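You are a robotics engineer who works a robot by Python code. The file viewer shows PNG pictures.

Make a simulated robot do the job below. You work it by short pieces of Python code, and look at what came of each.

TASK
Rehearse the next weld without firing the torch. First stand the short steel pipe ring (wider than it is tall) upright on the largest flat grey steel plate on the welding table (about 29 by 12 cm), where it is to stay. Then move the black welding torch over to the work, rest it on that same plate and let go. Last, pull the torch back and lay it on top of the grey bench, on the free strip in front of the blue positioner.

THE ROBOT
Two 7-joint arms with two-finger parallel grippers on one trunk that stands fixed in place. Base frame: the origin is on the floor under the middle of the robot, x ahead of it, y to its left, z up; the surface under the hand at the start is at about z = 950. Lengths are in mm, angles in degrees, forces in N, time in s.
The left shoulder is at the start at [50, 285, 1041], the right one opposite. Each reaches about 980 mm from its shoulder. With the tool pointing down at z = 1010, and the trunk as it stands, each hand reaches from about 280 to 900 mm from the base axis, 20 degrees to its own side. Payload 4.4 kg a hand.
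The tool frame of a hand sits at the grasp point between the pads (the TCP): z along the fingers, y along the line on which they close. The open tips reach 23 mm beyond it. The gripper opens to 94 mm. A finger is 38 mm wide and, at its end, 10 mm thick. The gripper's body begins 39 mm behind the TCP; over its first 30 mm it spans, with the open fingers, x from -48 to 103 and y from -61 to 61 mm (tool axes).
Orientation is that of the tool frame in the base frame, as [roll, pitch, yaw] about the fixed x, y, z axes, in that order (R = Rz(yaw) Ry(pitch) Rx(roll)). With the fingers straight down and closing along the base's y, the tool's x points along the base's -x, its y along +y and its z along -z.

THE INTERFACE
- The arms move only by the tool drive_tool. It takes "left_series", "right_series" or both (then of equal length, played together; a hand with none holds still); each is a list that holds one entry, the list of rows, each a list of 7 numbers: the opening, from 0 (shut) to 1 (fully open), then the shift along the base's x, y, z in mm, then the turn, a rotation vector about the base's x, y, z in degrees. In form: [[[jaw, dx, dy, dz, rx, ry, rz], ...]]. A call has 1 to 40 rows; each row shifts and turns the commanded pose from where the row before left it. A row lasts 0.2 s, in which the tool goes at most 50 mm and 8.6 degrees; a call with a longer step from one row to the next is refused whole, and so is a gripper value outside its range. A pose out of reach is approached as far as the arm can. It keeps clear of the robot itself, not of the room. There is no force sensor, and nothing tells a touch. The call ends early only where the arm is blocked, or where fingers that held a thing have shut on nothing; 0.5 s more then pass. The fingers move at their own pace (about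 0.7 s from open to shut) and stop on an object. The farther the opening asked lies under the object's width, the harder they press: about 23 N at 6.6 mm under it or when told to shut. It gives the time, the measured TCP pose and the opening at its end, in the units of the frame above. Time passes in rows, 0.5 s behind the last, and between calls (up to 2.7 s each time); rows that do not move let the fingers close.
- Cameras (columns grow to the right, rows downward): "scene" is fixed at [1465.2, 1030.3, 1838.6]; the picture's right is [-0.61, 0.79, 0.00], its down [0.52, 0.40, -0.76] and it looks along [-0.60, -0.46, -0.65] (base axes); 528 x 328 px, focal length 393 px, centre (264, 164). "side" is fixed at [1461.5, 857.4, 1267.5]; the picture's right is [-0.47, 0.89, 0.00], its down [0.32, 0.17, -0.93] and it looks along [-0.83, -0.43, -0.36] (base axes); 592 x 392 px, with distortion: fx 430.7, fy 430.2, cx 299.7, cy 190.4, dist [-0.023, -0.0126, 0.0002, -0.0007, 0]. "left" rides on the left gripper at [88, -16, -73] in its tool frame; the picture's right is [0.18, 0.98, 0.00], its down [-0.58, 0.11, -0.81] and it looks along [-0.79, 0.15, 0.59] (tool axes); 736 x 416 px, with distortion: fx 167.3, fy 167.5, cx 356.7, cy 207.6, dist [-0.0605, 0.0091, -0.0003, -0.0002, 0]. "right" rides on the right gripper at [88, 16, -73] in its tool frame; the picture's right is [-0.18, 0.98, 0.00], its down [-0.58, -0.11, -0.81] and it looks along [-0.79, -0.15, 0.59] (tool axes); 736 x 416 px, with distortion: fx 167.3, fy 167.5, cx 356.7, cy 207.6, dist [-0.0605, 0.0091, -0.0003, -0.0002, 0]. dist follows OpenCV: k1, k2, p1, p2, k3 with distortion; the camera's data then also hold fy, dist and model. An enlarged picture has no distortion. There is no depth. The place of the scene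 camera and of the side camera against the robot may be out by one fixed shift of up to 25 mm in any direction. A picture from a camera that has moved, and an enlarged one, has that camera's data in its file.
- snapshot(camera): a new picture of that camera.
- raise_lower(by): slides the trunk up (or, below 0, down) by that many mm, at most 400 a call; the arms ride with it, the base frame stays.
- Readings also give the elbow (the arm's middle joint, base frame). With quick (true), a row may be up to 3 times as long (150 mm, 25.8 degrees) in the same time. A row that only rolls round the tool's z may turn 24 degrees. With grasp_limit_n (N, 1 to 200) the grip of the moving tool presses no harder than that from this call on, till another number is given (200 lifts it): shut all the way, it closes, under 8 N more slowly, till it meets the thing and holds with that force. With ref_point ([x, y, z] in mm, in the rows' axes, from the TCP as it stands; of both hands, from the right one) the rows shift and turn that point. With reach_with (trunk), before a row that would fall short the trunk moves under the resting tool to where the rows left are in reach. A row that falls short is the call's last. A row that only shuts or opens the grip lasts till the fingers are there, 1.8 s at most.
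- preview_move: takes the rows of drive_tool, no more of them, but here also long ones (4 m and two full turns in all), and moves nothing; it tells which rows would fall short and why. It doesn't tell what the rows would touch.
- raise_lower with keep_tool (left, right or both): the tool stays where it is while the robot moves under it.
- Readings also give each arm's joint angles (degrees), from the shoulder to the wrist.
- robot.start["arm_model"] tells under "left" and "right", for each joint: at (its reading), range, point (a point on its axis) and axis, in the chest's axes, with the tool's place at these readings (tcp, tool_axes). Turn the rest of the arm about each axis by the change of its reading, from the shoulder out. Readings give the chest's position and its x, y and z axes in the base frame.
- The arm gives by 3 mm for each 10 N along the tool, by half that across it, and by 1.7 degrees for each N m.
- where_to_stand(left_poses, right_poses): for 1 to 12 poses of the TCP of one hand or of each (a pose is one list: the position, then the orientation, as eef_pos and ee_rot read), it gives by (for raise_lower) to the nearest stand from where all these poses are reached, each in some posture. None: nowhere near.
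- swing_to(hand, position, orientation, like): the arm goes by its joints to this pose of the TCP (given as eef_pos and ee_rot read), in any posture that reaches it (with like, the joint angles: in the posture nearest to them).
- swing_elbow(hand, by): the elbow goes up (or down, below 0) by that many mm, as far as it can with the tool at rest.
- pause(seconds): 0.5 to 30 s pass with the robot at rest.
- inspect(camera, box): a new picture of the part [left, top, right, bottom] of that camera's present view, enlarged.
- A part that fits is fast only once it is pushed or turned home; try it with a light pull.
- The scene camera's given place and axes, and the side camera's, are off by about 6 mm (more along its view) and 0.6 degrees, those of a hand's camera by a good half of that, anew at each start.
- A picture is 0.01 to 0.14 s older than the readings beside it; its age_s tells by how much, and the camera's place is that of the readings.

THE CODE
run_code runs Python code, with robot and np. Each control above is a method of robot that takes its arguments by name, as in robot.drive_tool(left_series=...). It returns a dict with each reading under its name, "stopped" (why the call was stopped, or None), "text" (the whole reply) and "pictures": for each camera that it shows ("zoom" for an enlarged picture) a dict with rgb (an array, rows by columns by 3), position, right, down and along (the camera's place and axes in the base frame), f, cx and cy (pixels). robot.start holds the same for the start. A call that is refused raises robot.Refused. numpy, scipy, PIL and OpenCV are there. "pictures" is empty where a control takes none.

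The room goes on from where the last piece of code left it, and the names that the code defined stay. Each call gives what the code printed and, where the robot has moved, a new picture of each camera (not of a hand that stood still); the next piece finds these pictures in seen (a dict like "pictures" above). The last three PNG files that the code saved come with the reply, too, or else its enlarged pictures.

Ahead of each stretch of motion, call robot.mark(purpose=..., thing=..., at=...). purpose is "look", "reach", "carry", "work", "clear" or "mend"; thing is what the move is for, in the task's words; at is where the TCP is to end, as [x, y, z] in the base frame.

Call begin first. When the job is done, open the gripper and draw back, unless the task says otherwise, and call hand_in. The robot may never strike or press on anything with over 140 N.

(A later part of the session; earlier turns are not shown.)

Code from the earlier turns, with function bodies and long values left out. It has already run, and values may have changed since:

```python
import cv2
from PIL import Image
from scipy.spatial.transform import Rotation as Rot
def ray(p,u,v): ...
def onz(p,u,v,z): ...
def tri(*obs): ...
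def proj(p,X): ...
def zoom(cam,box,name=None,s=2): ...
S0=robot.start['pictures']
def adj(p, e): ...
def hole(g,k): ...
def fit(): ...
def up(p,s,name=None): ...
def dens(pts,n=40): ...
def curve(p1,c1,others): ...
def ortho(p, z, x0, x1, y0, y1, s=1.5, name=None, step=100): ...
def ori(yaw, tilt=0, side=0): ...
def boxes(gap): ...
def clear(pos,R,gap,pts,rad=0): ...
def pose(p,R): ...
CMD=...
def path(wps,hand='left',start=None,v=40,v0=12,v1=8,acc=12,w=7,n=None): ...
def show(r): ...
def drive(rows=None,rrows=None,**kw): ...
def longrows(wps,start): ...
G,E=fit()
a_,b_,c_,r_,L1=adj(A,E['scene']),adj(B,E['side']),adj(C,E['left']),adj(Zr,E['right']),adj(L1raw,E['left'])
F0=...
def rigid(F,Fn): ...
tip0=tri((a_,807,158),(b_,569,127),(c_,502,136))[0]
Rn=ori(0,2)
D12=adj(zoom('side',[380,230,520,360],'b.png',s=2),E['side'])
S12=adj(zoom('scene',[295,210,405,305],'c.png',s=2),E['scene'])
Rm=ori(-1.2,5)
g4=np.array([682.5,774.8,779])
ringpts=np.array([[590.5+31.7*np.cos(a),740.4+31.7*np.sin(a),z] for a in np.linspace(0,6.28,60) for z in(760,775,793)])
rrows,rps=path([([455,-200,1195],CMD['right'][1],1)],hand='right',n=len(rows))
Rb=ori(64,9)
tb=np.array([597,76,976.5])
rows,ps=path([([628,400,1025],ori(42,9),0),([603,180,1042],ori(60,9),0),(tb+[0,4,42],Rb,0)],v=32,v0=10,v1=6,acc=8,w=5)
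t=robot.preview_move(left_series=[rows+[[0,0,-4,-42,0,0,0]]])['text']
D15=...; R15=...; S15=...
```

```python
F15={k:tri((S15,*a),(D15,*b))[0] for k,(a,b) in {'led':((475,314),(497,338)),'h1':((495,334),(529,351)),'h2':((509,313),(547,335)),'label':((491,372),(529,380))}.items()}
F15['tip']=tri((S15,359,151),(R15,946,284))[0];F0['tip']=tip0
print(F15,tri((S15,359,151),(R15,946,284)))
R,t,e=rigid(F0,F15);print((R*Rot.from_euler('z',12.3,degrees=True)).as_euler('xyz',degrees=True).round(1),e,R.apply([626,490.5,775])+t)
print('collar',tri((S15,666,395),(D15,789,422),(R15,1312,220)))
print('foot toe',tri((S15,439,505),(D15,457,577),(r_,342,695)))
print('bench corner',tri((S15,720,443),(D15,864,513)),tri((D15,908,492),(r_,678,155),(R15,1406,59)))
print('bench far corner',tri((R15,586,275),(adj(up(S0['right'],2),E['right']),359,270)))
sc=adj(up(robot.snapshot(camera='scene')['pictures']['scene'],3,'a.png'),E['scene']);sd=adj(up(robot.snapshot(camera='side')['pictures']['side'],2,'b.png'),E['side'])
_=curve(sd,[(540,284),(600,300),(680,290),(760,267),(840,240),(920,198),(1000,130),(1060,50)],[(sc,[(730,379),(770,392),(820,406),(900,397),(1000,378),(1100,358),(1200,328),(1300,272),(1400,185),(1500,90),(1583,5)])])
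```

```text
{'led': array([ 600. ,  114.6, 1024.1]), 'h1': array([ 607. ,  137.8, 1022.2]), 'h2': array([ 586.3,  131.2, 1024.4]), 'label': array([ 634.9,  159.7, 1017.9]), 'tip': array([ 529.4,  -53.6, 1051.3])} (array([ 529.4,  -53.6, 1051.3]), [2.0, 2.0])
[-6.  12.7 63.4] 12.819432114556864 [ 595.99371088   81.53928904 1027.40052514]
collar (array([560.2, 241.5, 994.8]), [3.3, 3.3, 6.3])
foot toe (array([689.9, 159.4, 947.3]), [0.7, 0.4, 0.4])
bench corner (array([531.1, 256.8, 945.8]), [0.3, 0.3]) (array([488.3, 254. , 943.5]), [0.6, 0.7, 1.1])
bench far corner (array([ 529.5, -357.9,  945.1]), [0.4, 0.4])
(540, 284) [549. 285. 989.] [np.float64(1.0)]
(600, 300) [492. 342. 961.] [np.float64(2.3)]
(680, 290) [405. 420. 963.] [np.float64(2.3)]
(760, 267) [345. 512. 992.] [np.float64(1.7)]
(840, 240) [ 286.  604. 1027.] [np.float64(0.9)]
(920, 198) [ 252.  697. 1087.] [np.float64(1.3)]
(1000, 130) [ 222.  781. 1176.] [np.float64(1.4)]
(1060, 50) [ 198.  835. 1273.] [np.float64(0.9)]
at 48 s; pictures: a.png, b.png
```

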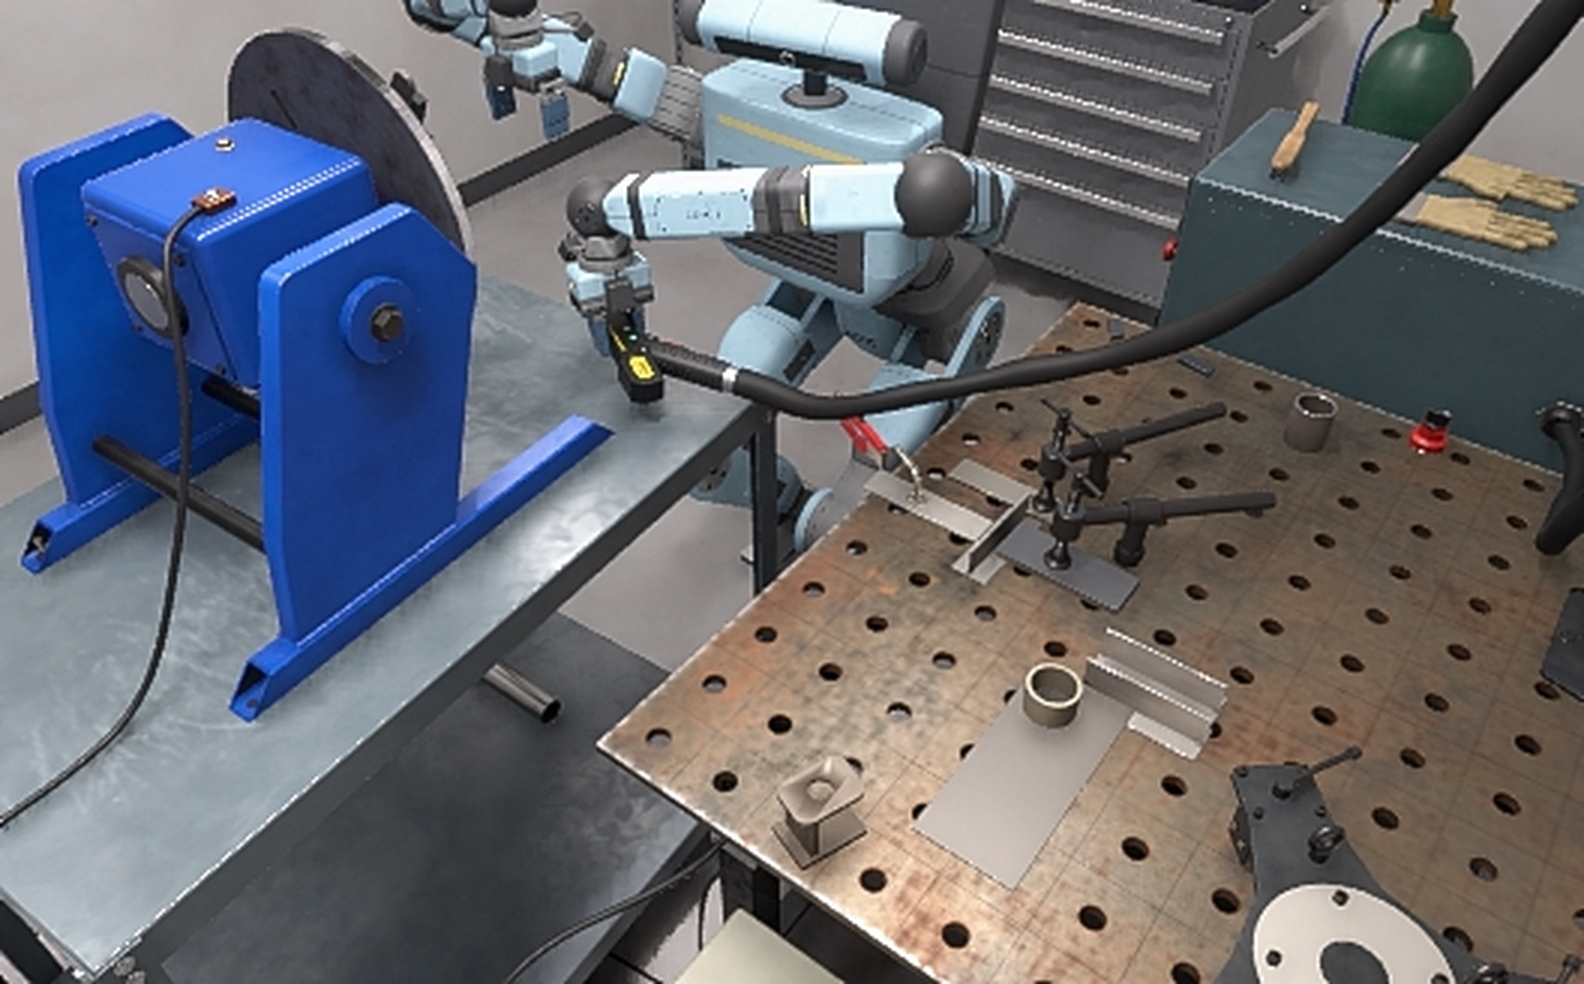

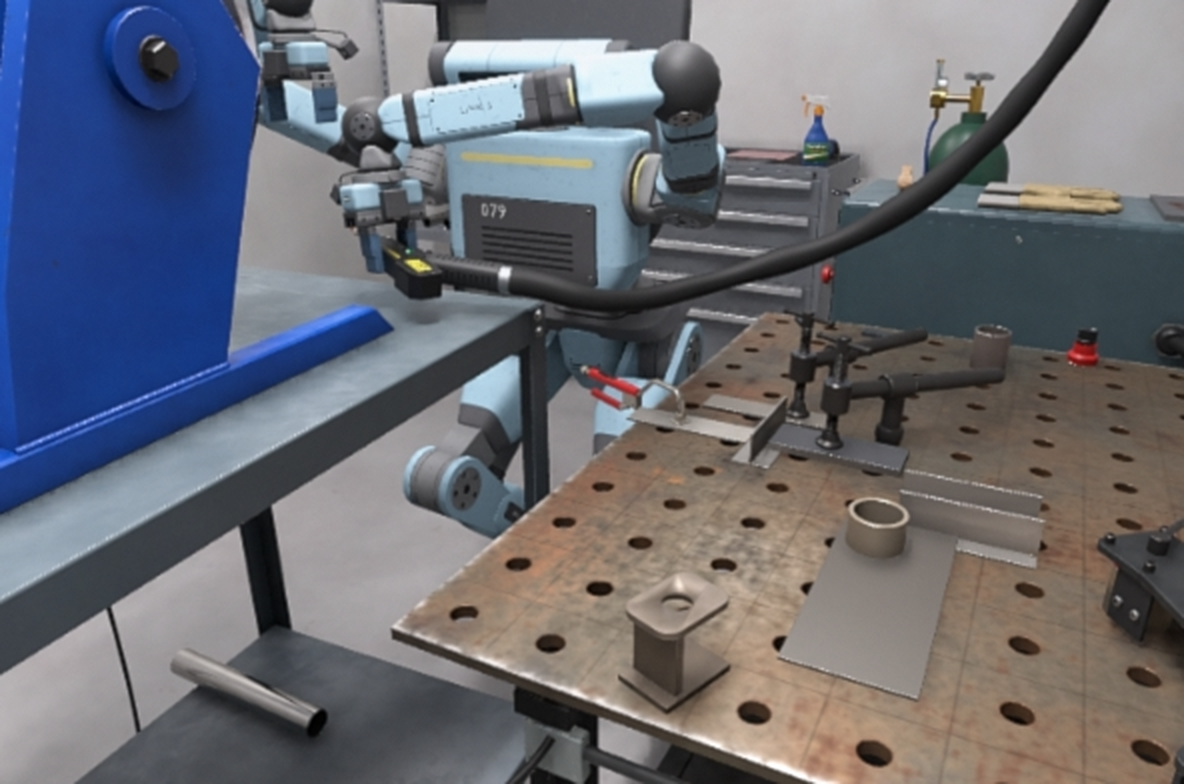

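```python
Rb=ori(78,9);tb=np.array([612,68,973.5])
robot.mark(purpose='carry',thing='black welding torch',at=tb.tolist())
rows,ps=path([(tb+[-1,.5,26],ori(77,9.5),0),(tb,Rb,0)],v=11,v0=7,v1=3,acc=6,w=5)
t=robot.preview_move(left_series=[rows])['text'];print(len(rows),t)
if 'every row' in t:
    r=drive(rows)
    D16=adj(zoom('side',[130,70,310,200],'a.png',s=2),E['side'])
    S16=adj(zoom('scene',[140,60,300,170],'b.png',s=2),E['scene'])
```

```text
7 every row is in reach
t: 49.8
left_eef_pos: [611.0, 66.4, 976.3]
left_ee_rot: [179.5, 10.5, -101.7]
left_finger_gap: 36.4
left_joint angles: [116.6, 16.0, -113.0, 88.3, 110.6, -85.7, 143.1]
left_elbow: [420.0, 381.1, 1217.6]
right_eef_pos: [455.1, -201.5, 1194.0]
right_ee_rot: [-180.0, 0.0, 179.9]
right_finger_gap: 94.0
right_joint angles: [126.2, 42.5, -87.8, 107.1, -55.5, 106.4, -109.8]
right_elbow: [309.2, -553.2, 1234.6]
left joints allow a turn about the tool's z of: [310.0, -30.0]
trunk travel left (down, up): [-120.0, 443.0]
chest position: [0.3, 1.0, 1041.5]
chest axes: [[1.0, 0.0, -0.0002], [0.0, 1.0, -0.0001], [0.0002, 0.0001, 1.0]]
left aim [612.   68.  973.5] off [-1.  -1.6  2.8] [1.6 0.2 0.4]
at 50 s; pictures: scene, left, side, a.png, b.png
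```

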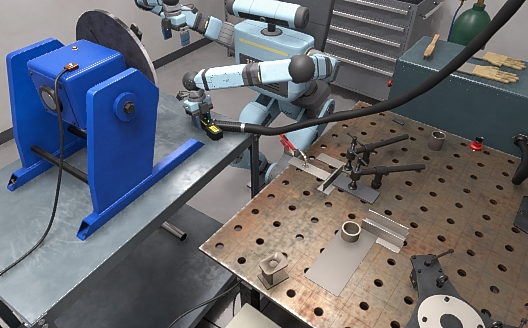

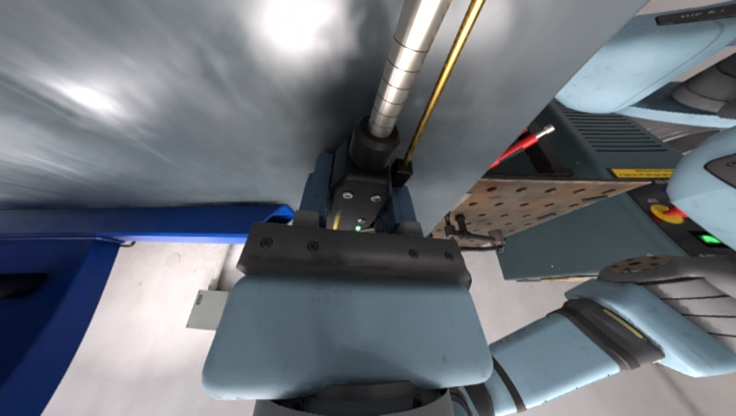

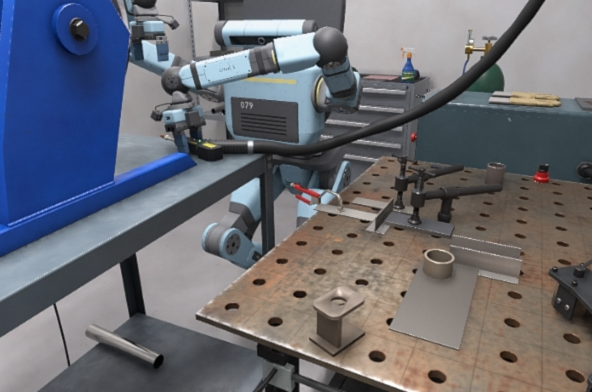

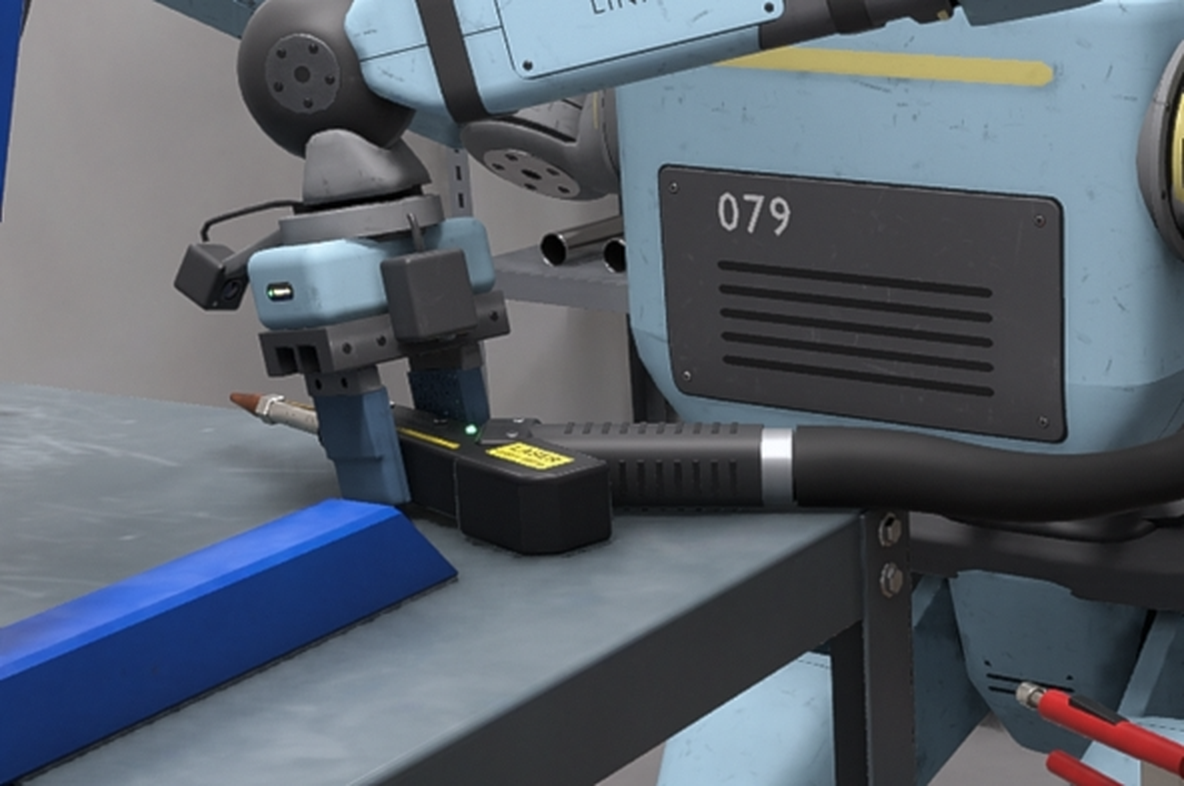

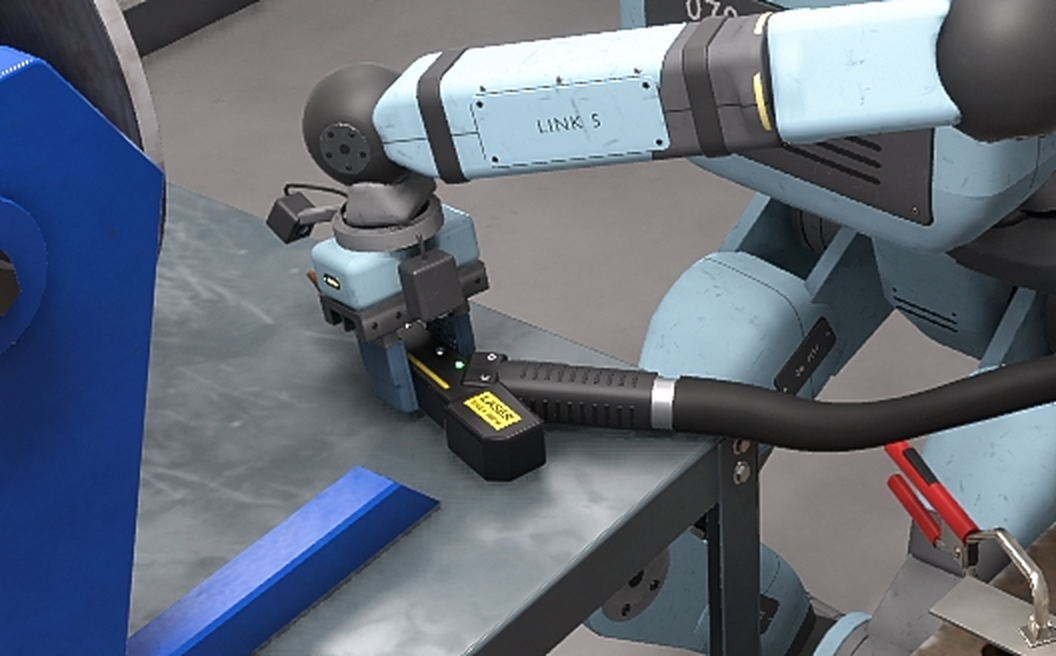

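```python
endp=np.array([575,75,1130.])
robot.mark(purpose='clear',thing='black welding torch',at=endp.tolist())
r=drive([[.56,0,0,0,0,0,0]])
D17=adj(zoom('side',[130,70,310,200],'a.png',s=2),E['side'])
S17=adj(zoom('scene',[140,60,300,170],'b.png',s=2),E['scene'])
```

```text
t: 50.9
left_eef_pos: [611.7, 67.4, 976.6]
left_ee_rot: [-180.0, 9.3, -101.8]
left_finger_gap: 52.9
left_joint angles: [117.1, 16.3, -113.6, 88.8, 111.2, -84.1, 143.0]
left_elbow: [416.5, 385.2, 1219.2]
right_eef_pos: [454.8, -201.5, 1194.1]
right_ee_rot: [-180.0, 0.0, 179.9]
right_finger_gap: 94.0
right_joint angles: [126.3, 42.5, -87.8, 107.1, -55.5, 106.5, -109.8]
right_elbow: [309.2, -553.2, 1234.6]
left joints allow a turn about the tool's z of: [310.0, -30.0]
trunk travel left (down, up): [-120.0, 443.0]
chest position: [-0.0, 1.0, 1041.1]
chest axes: [[1.0, 0.0, 0.0002], [0.0, 1.0, -0.0002], [-0.0002, 0.0002, 1.0]]
left aim [612.   68.  973.5] off [-0.3 -0.6  3.1] [ 0.3 -0.1  0.2]
at 52 s; pictures: scene, left, side, a.png, b.png
```

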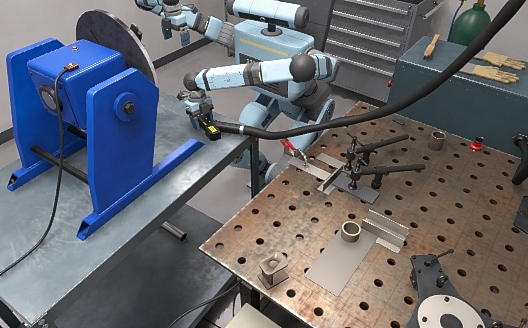

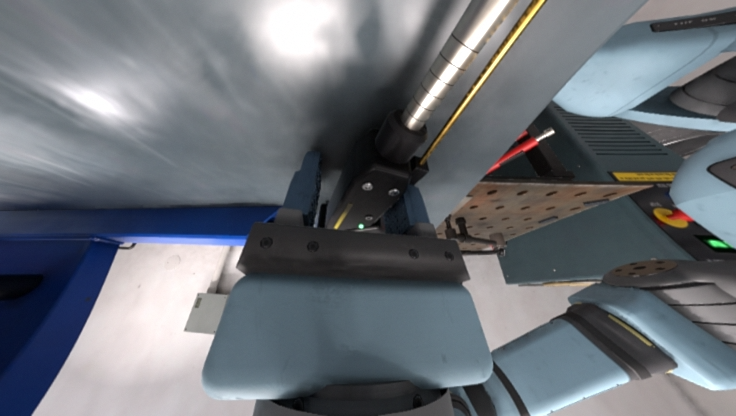

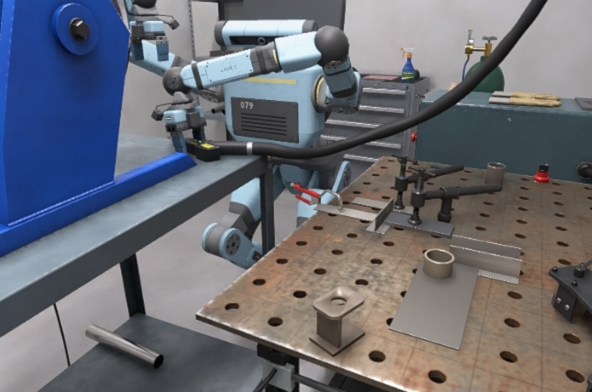

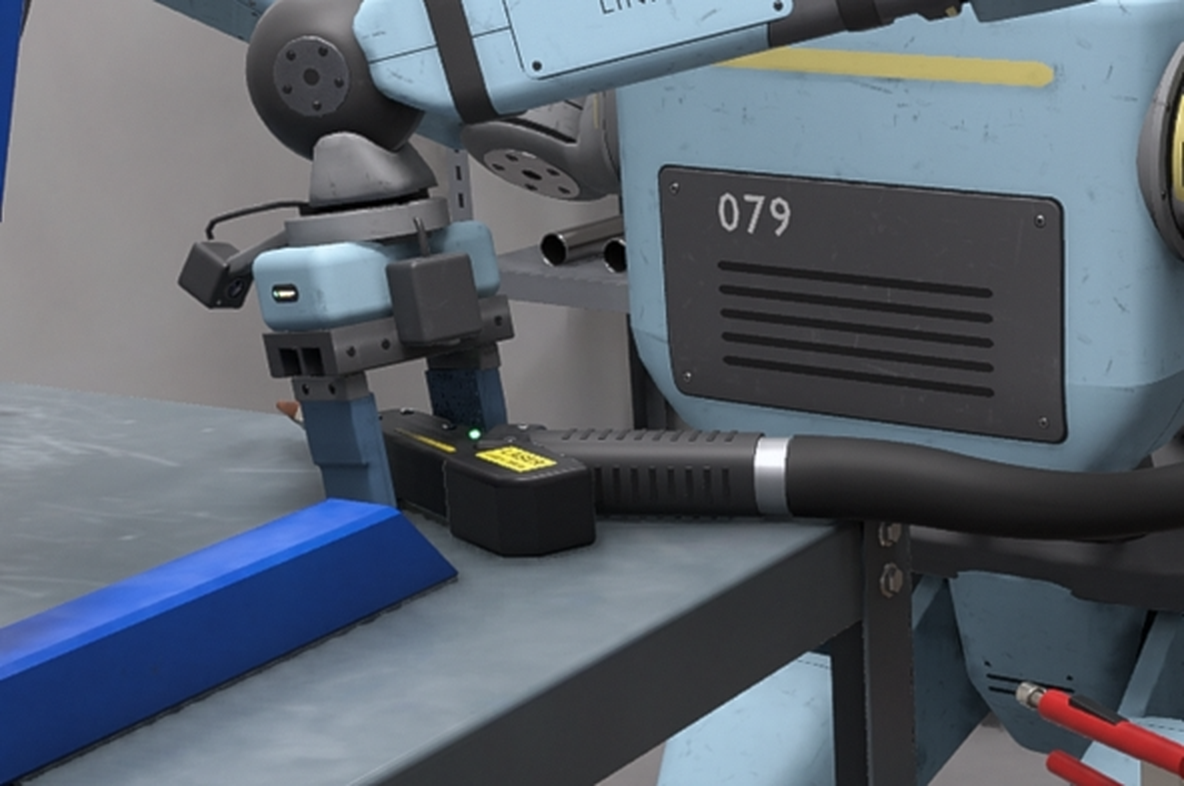

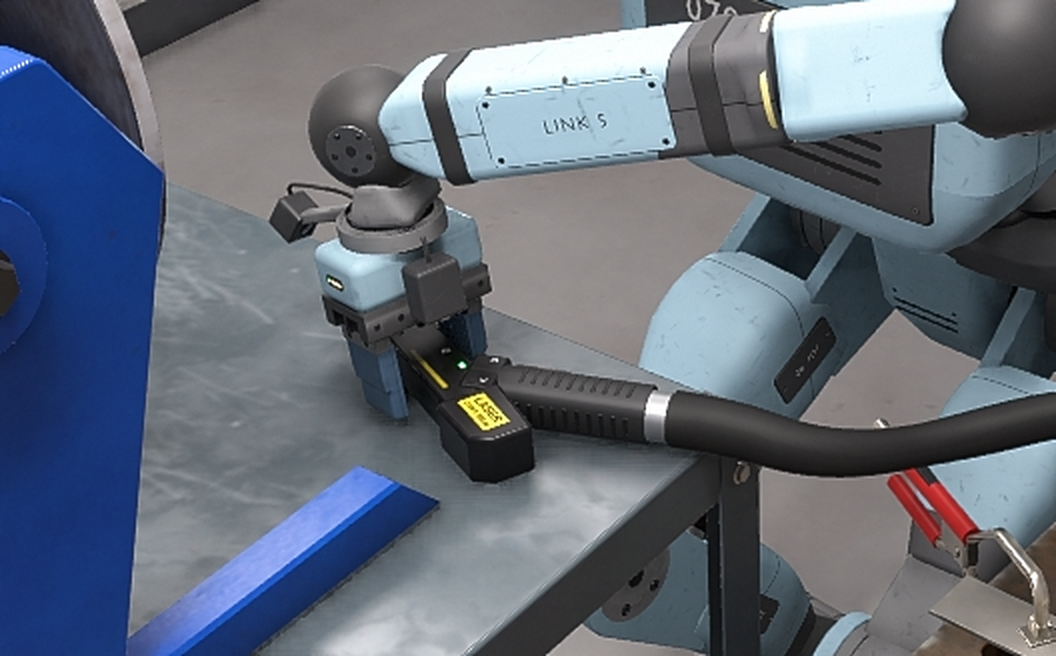

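```python
rows,ps=path([(tb+[-4,-1,10],Rb,.72),(tb+[-7,-6,50],ori(77,8),.85),(endp,ori(62,4),1)],v=35,v0=3,v1=8,acc=6)
t=robot.preview_move(left_series=[rows])['text'];print(len(rows),t)
r=drive(rows)
D18=adj(zoom('side',[130,70,310,200],'a.png',s=2),E['side'])
S18=adj(zoom('scene',[140,60,300,170],'b.png',s=2),E['scene'])
R18=adj(up(robot.snapshot(camera='right')['pictures']['right'],2,'c.png'),E['right'])
```

```text
10 every row is in reach
t: 55.9
left_eef_pos: [574.6, 75.7, 1131.8]
left_ee_rot: [179.8, 4.1, -118.1]
left_finger_gap: 92.5
left_joint angles: [125.3, 20.9, -103.0, 88.0, 119.3, -94.5, 125.5]
left_elbow: [378.4, 416.8, 1270.4]
right_eef_pos: [455.0, -201.6, 1194.0]
right_ee_rot: [-180.0, 0.0, 179.9]
right_finger_gap: 94.0
right_joint angles: [126.3, 42.5, -87.8, 107.0, -55.5, 106.5, -109.8]
right_elbow: [309.2, -553.2, 1234.6]
left joints allow a turn about the tool's z of: [300.0, -70.0]
trunk travel left (down, up): [-120.0, 443.0]
chest position: [0.2, 0.9, 1041.0]
chest axes: [[1.0, 0.0, 0.0], [0.0, 1.0, 0.0], [0.0, 0.0, 1.0]]
left aim [ 575.   75. 1130.] off [-0.4  0.7  1.8] [ 0.2  0.1 -0.1]
at 56 s; pictures: scene, left, side, a.png, b.png, c.png
```

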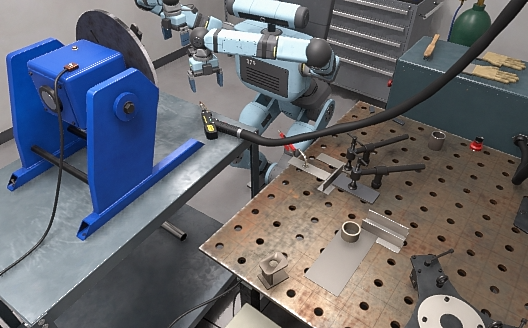

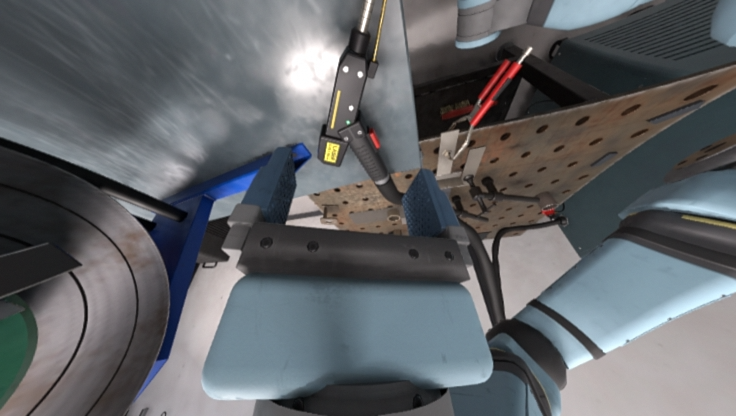

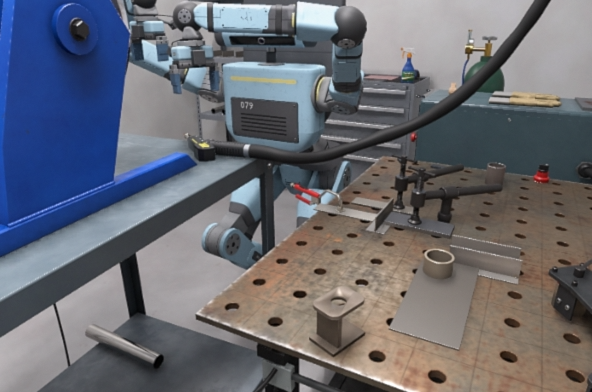

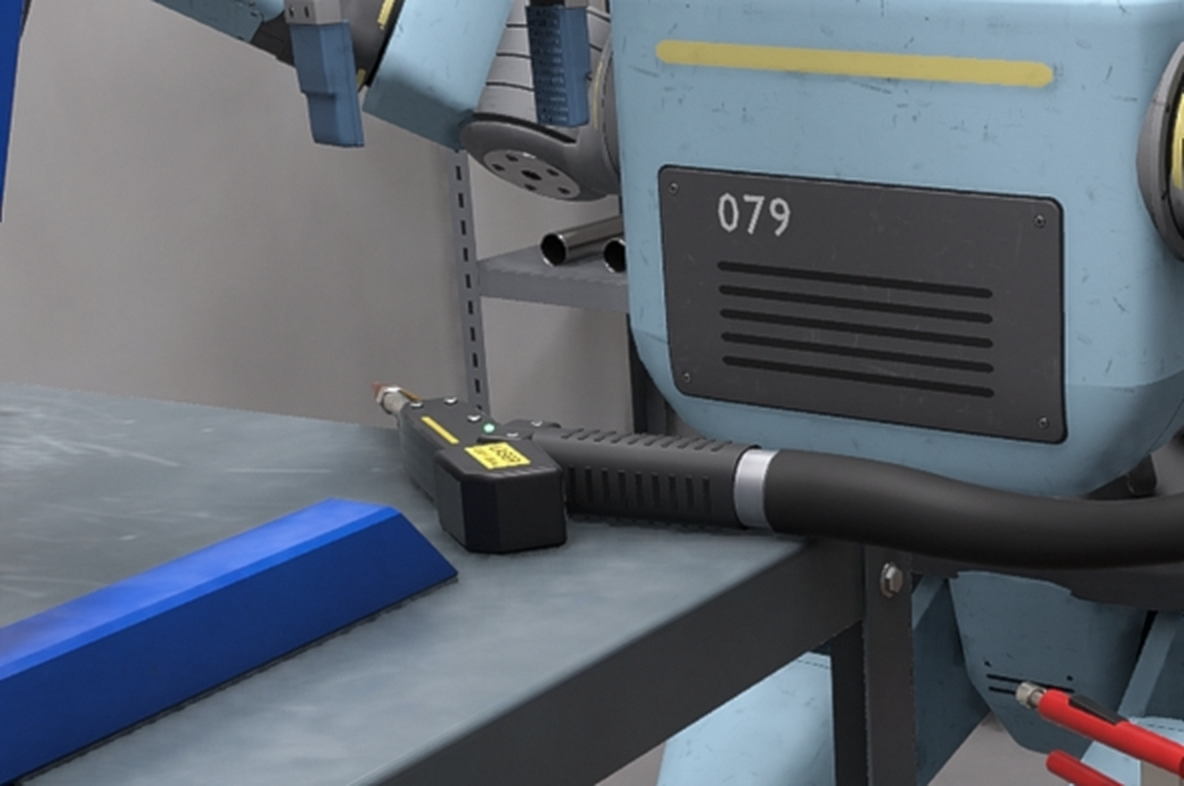

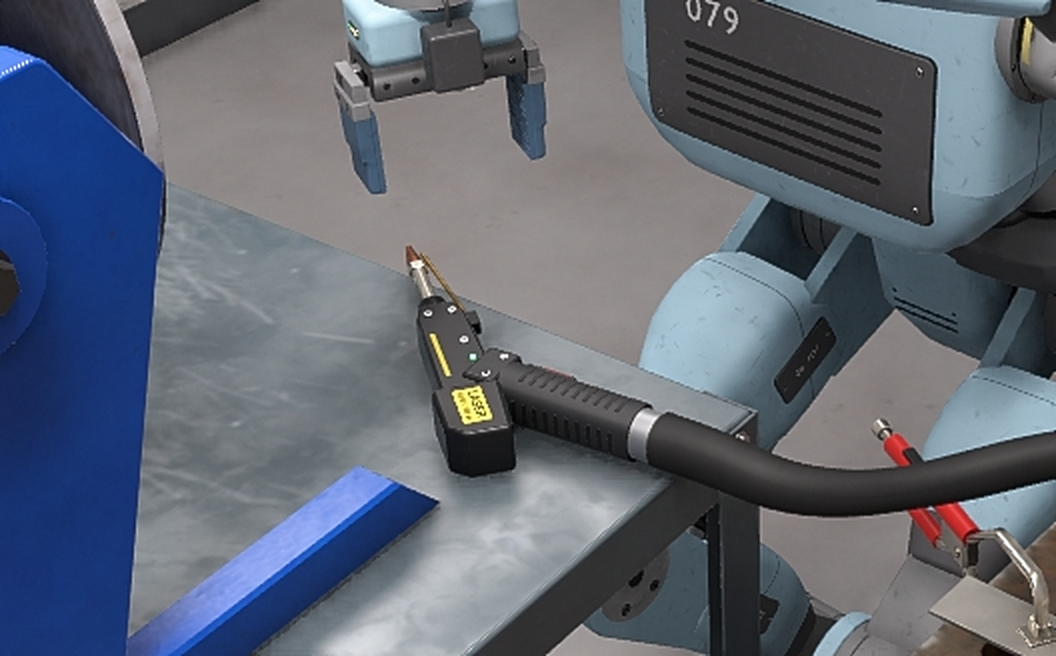

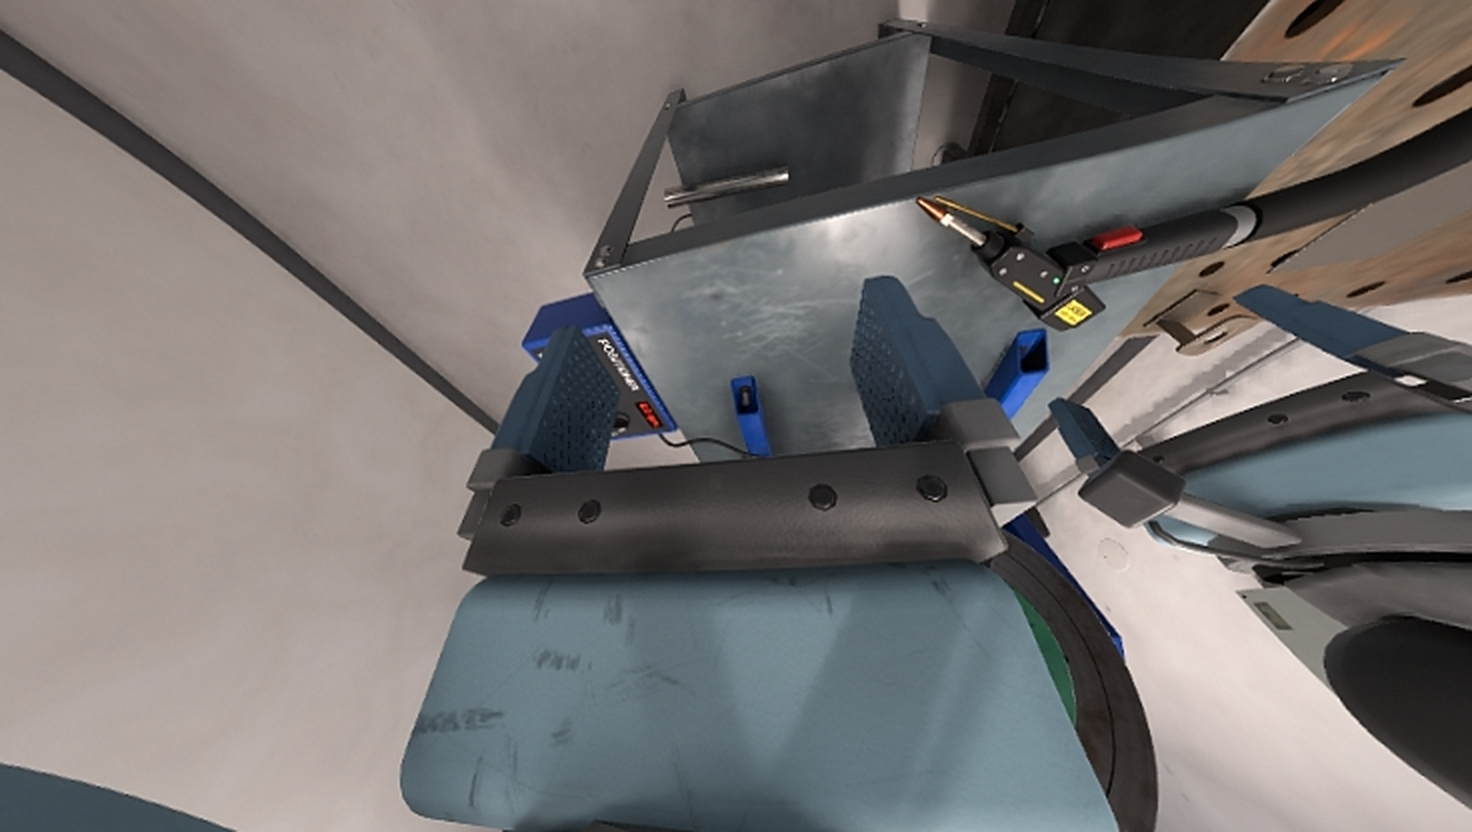

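```python
r=robot.pause(seconds=3)
S19=adj(zoom('scene',[140,60,300,170],'x.png',s=2),E['scene'])
def shift(a,b,box):
    x0,y0,x1,y1=box;g=lambda p:cv2.cvtColor(p['rgb'],cv2.COLOR_RGB2GRAY)
    m=cv2.matchTemplate(g(b)[y0-20:y1+20,x0-20:x1+20],g(a)[y0:y1,x0:x1],cv2.TM_CCOEFF_NORMED);return np.array(cv2.minMaxLoc(m)[3])-20,round(float(m.max()),3)
print('drift px',shift(S18,S19,(440,375,510,435)),shift(S18,S19,(395,240,440,300)))
print('tip',tri((S18,409,246),(D18,375,384),(R18,918,200)),'led',tri((S18,473,357),(D18,489,428),(R18,1057,281)),'label',tri((S18,472,405),(D18,497,456),(R18,1072,313)),'collar',tri((S18,642,435),(D18,752,488),(R18,1240,226)))
Sf=adj(zoom('scene',[295,210,405,305],'x.png',s=2),E['scene']);Df=adj(zoom('side',[380,230,520,360],'a.png',s=2),E['side'])
print('ring shift px',shift(S12,Sf,(490,75,600,180)),shift(D12,Df,(455,110,600,205)))
now=robot.snapshot(camera='scene')['pictures']['scene']['rgb'];now2=robot.snapshot(camera='side')['pictures']['side']['rgb']
Image.fromarray(np.concatenate([S0['scene']['rgb'],now],0)).resize((1056,1312),Image.LANCZOS).save('b.png')
Image.fromarray(np.concatenate([S0['side']['rgb'],now2],0)).resize((1036,1372),Image.LANCZOS).save('c.png')
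```

```text
drift px (array([0, 0]), 1.0) (array([0, 0]), 1.0)
tip (array([505.4, -45.8, 966.3]), [1.0, 1.0, 0.9]) led (array([593.6, 100.9, 981.4]), [0.6, 0.7, 0.3]) label (array([635.1, 138.9, 983.2]), [0.7, 0.8, 0.8]) collar (array([574.6, 233. , 968.6]), [3.7, 5.2, 8.7])
ring shift px (array([-1, -1]), 0.787) (array([-3, -1]), 0.889)
at 59 s; pictures: scene, side, a.png, b.png, c.png
```

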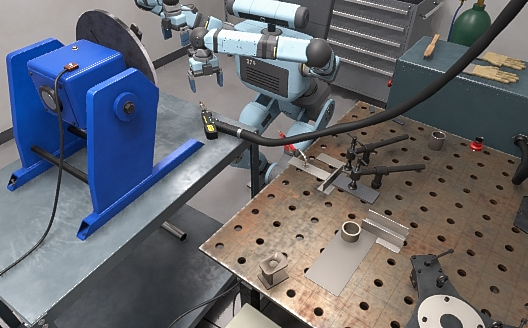

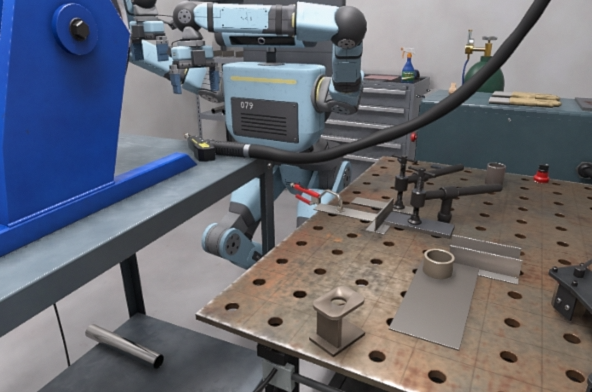

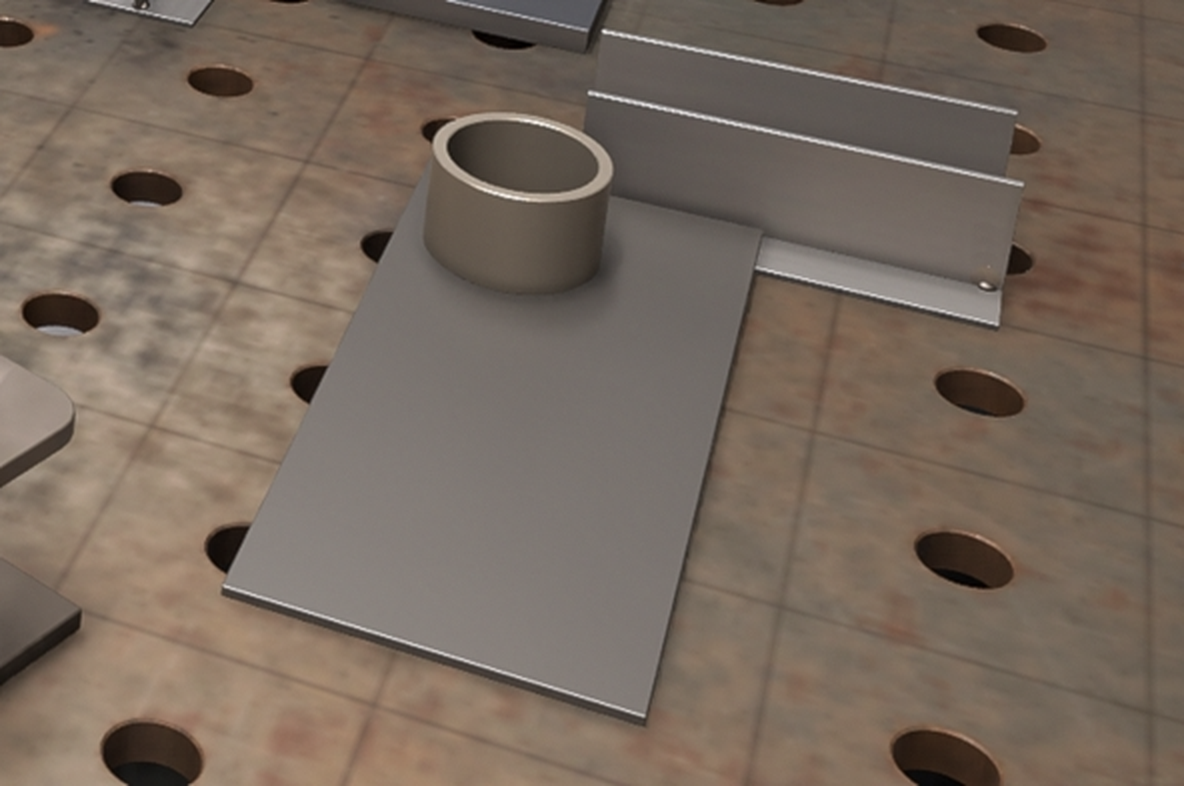

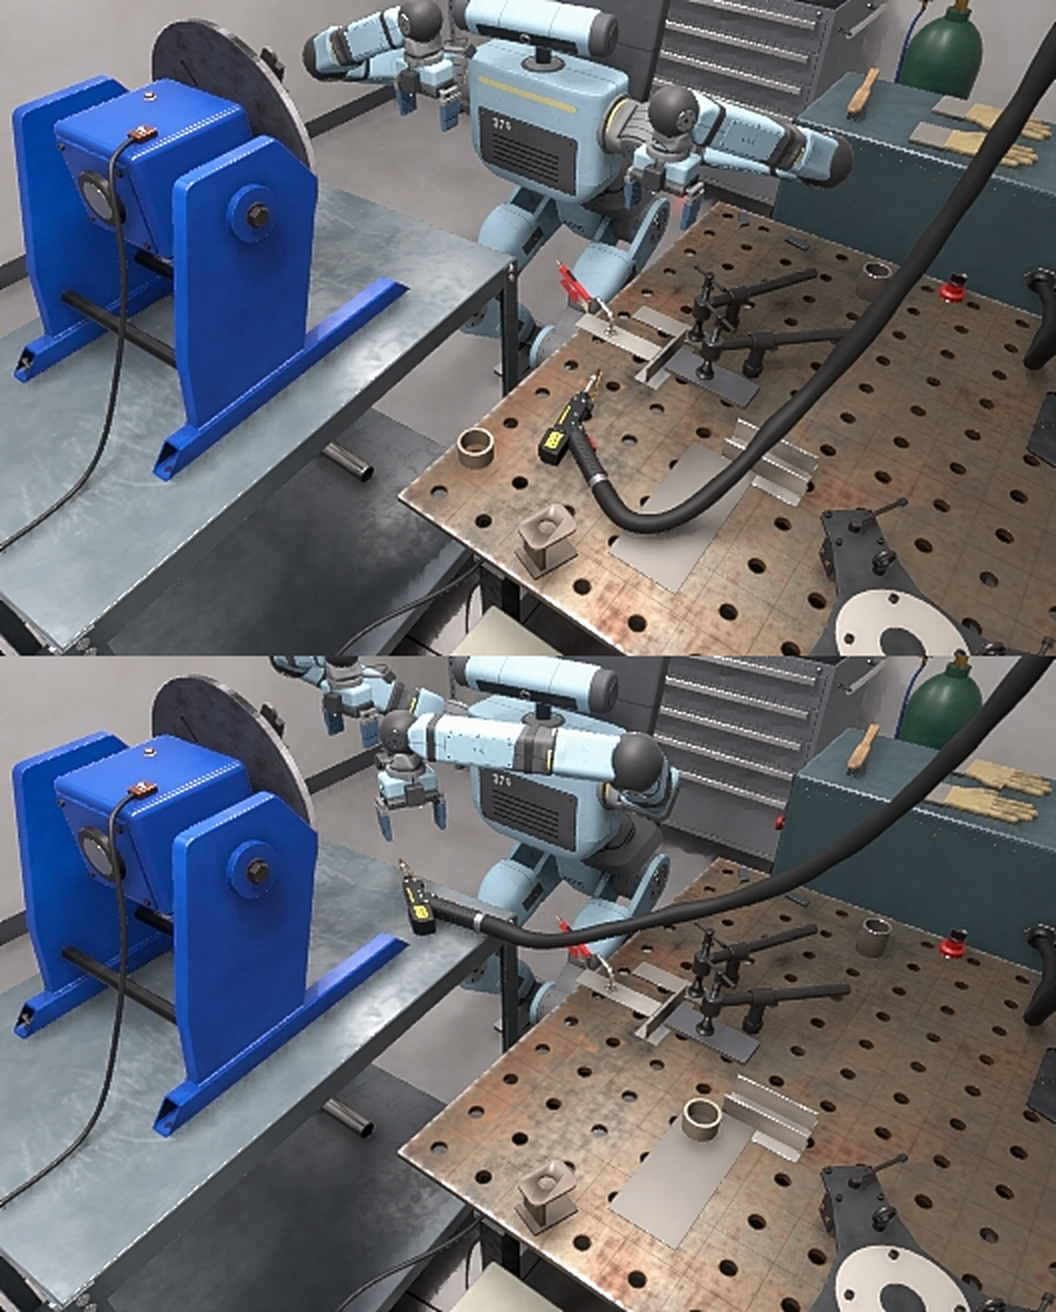

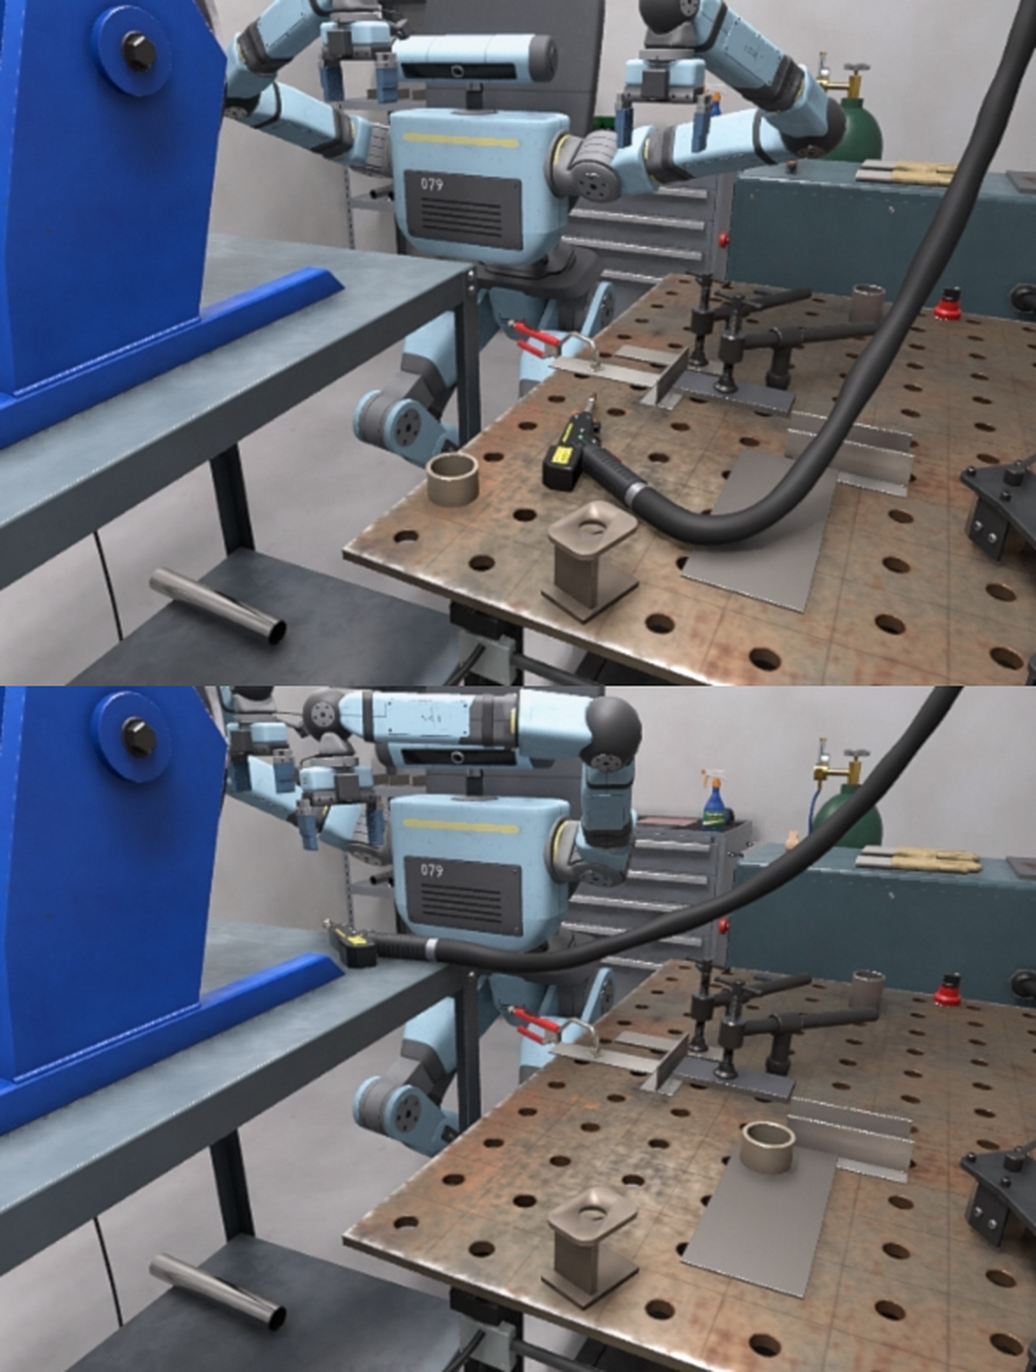

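Request:
hand_in()

```text
Handed in.
```

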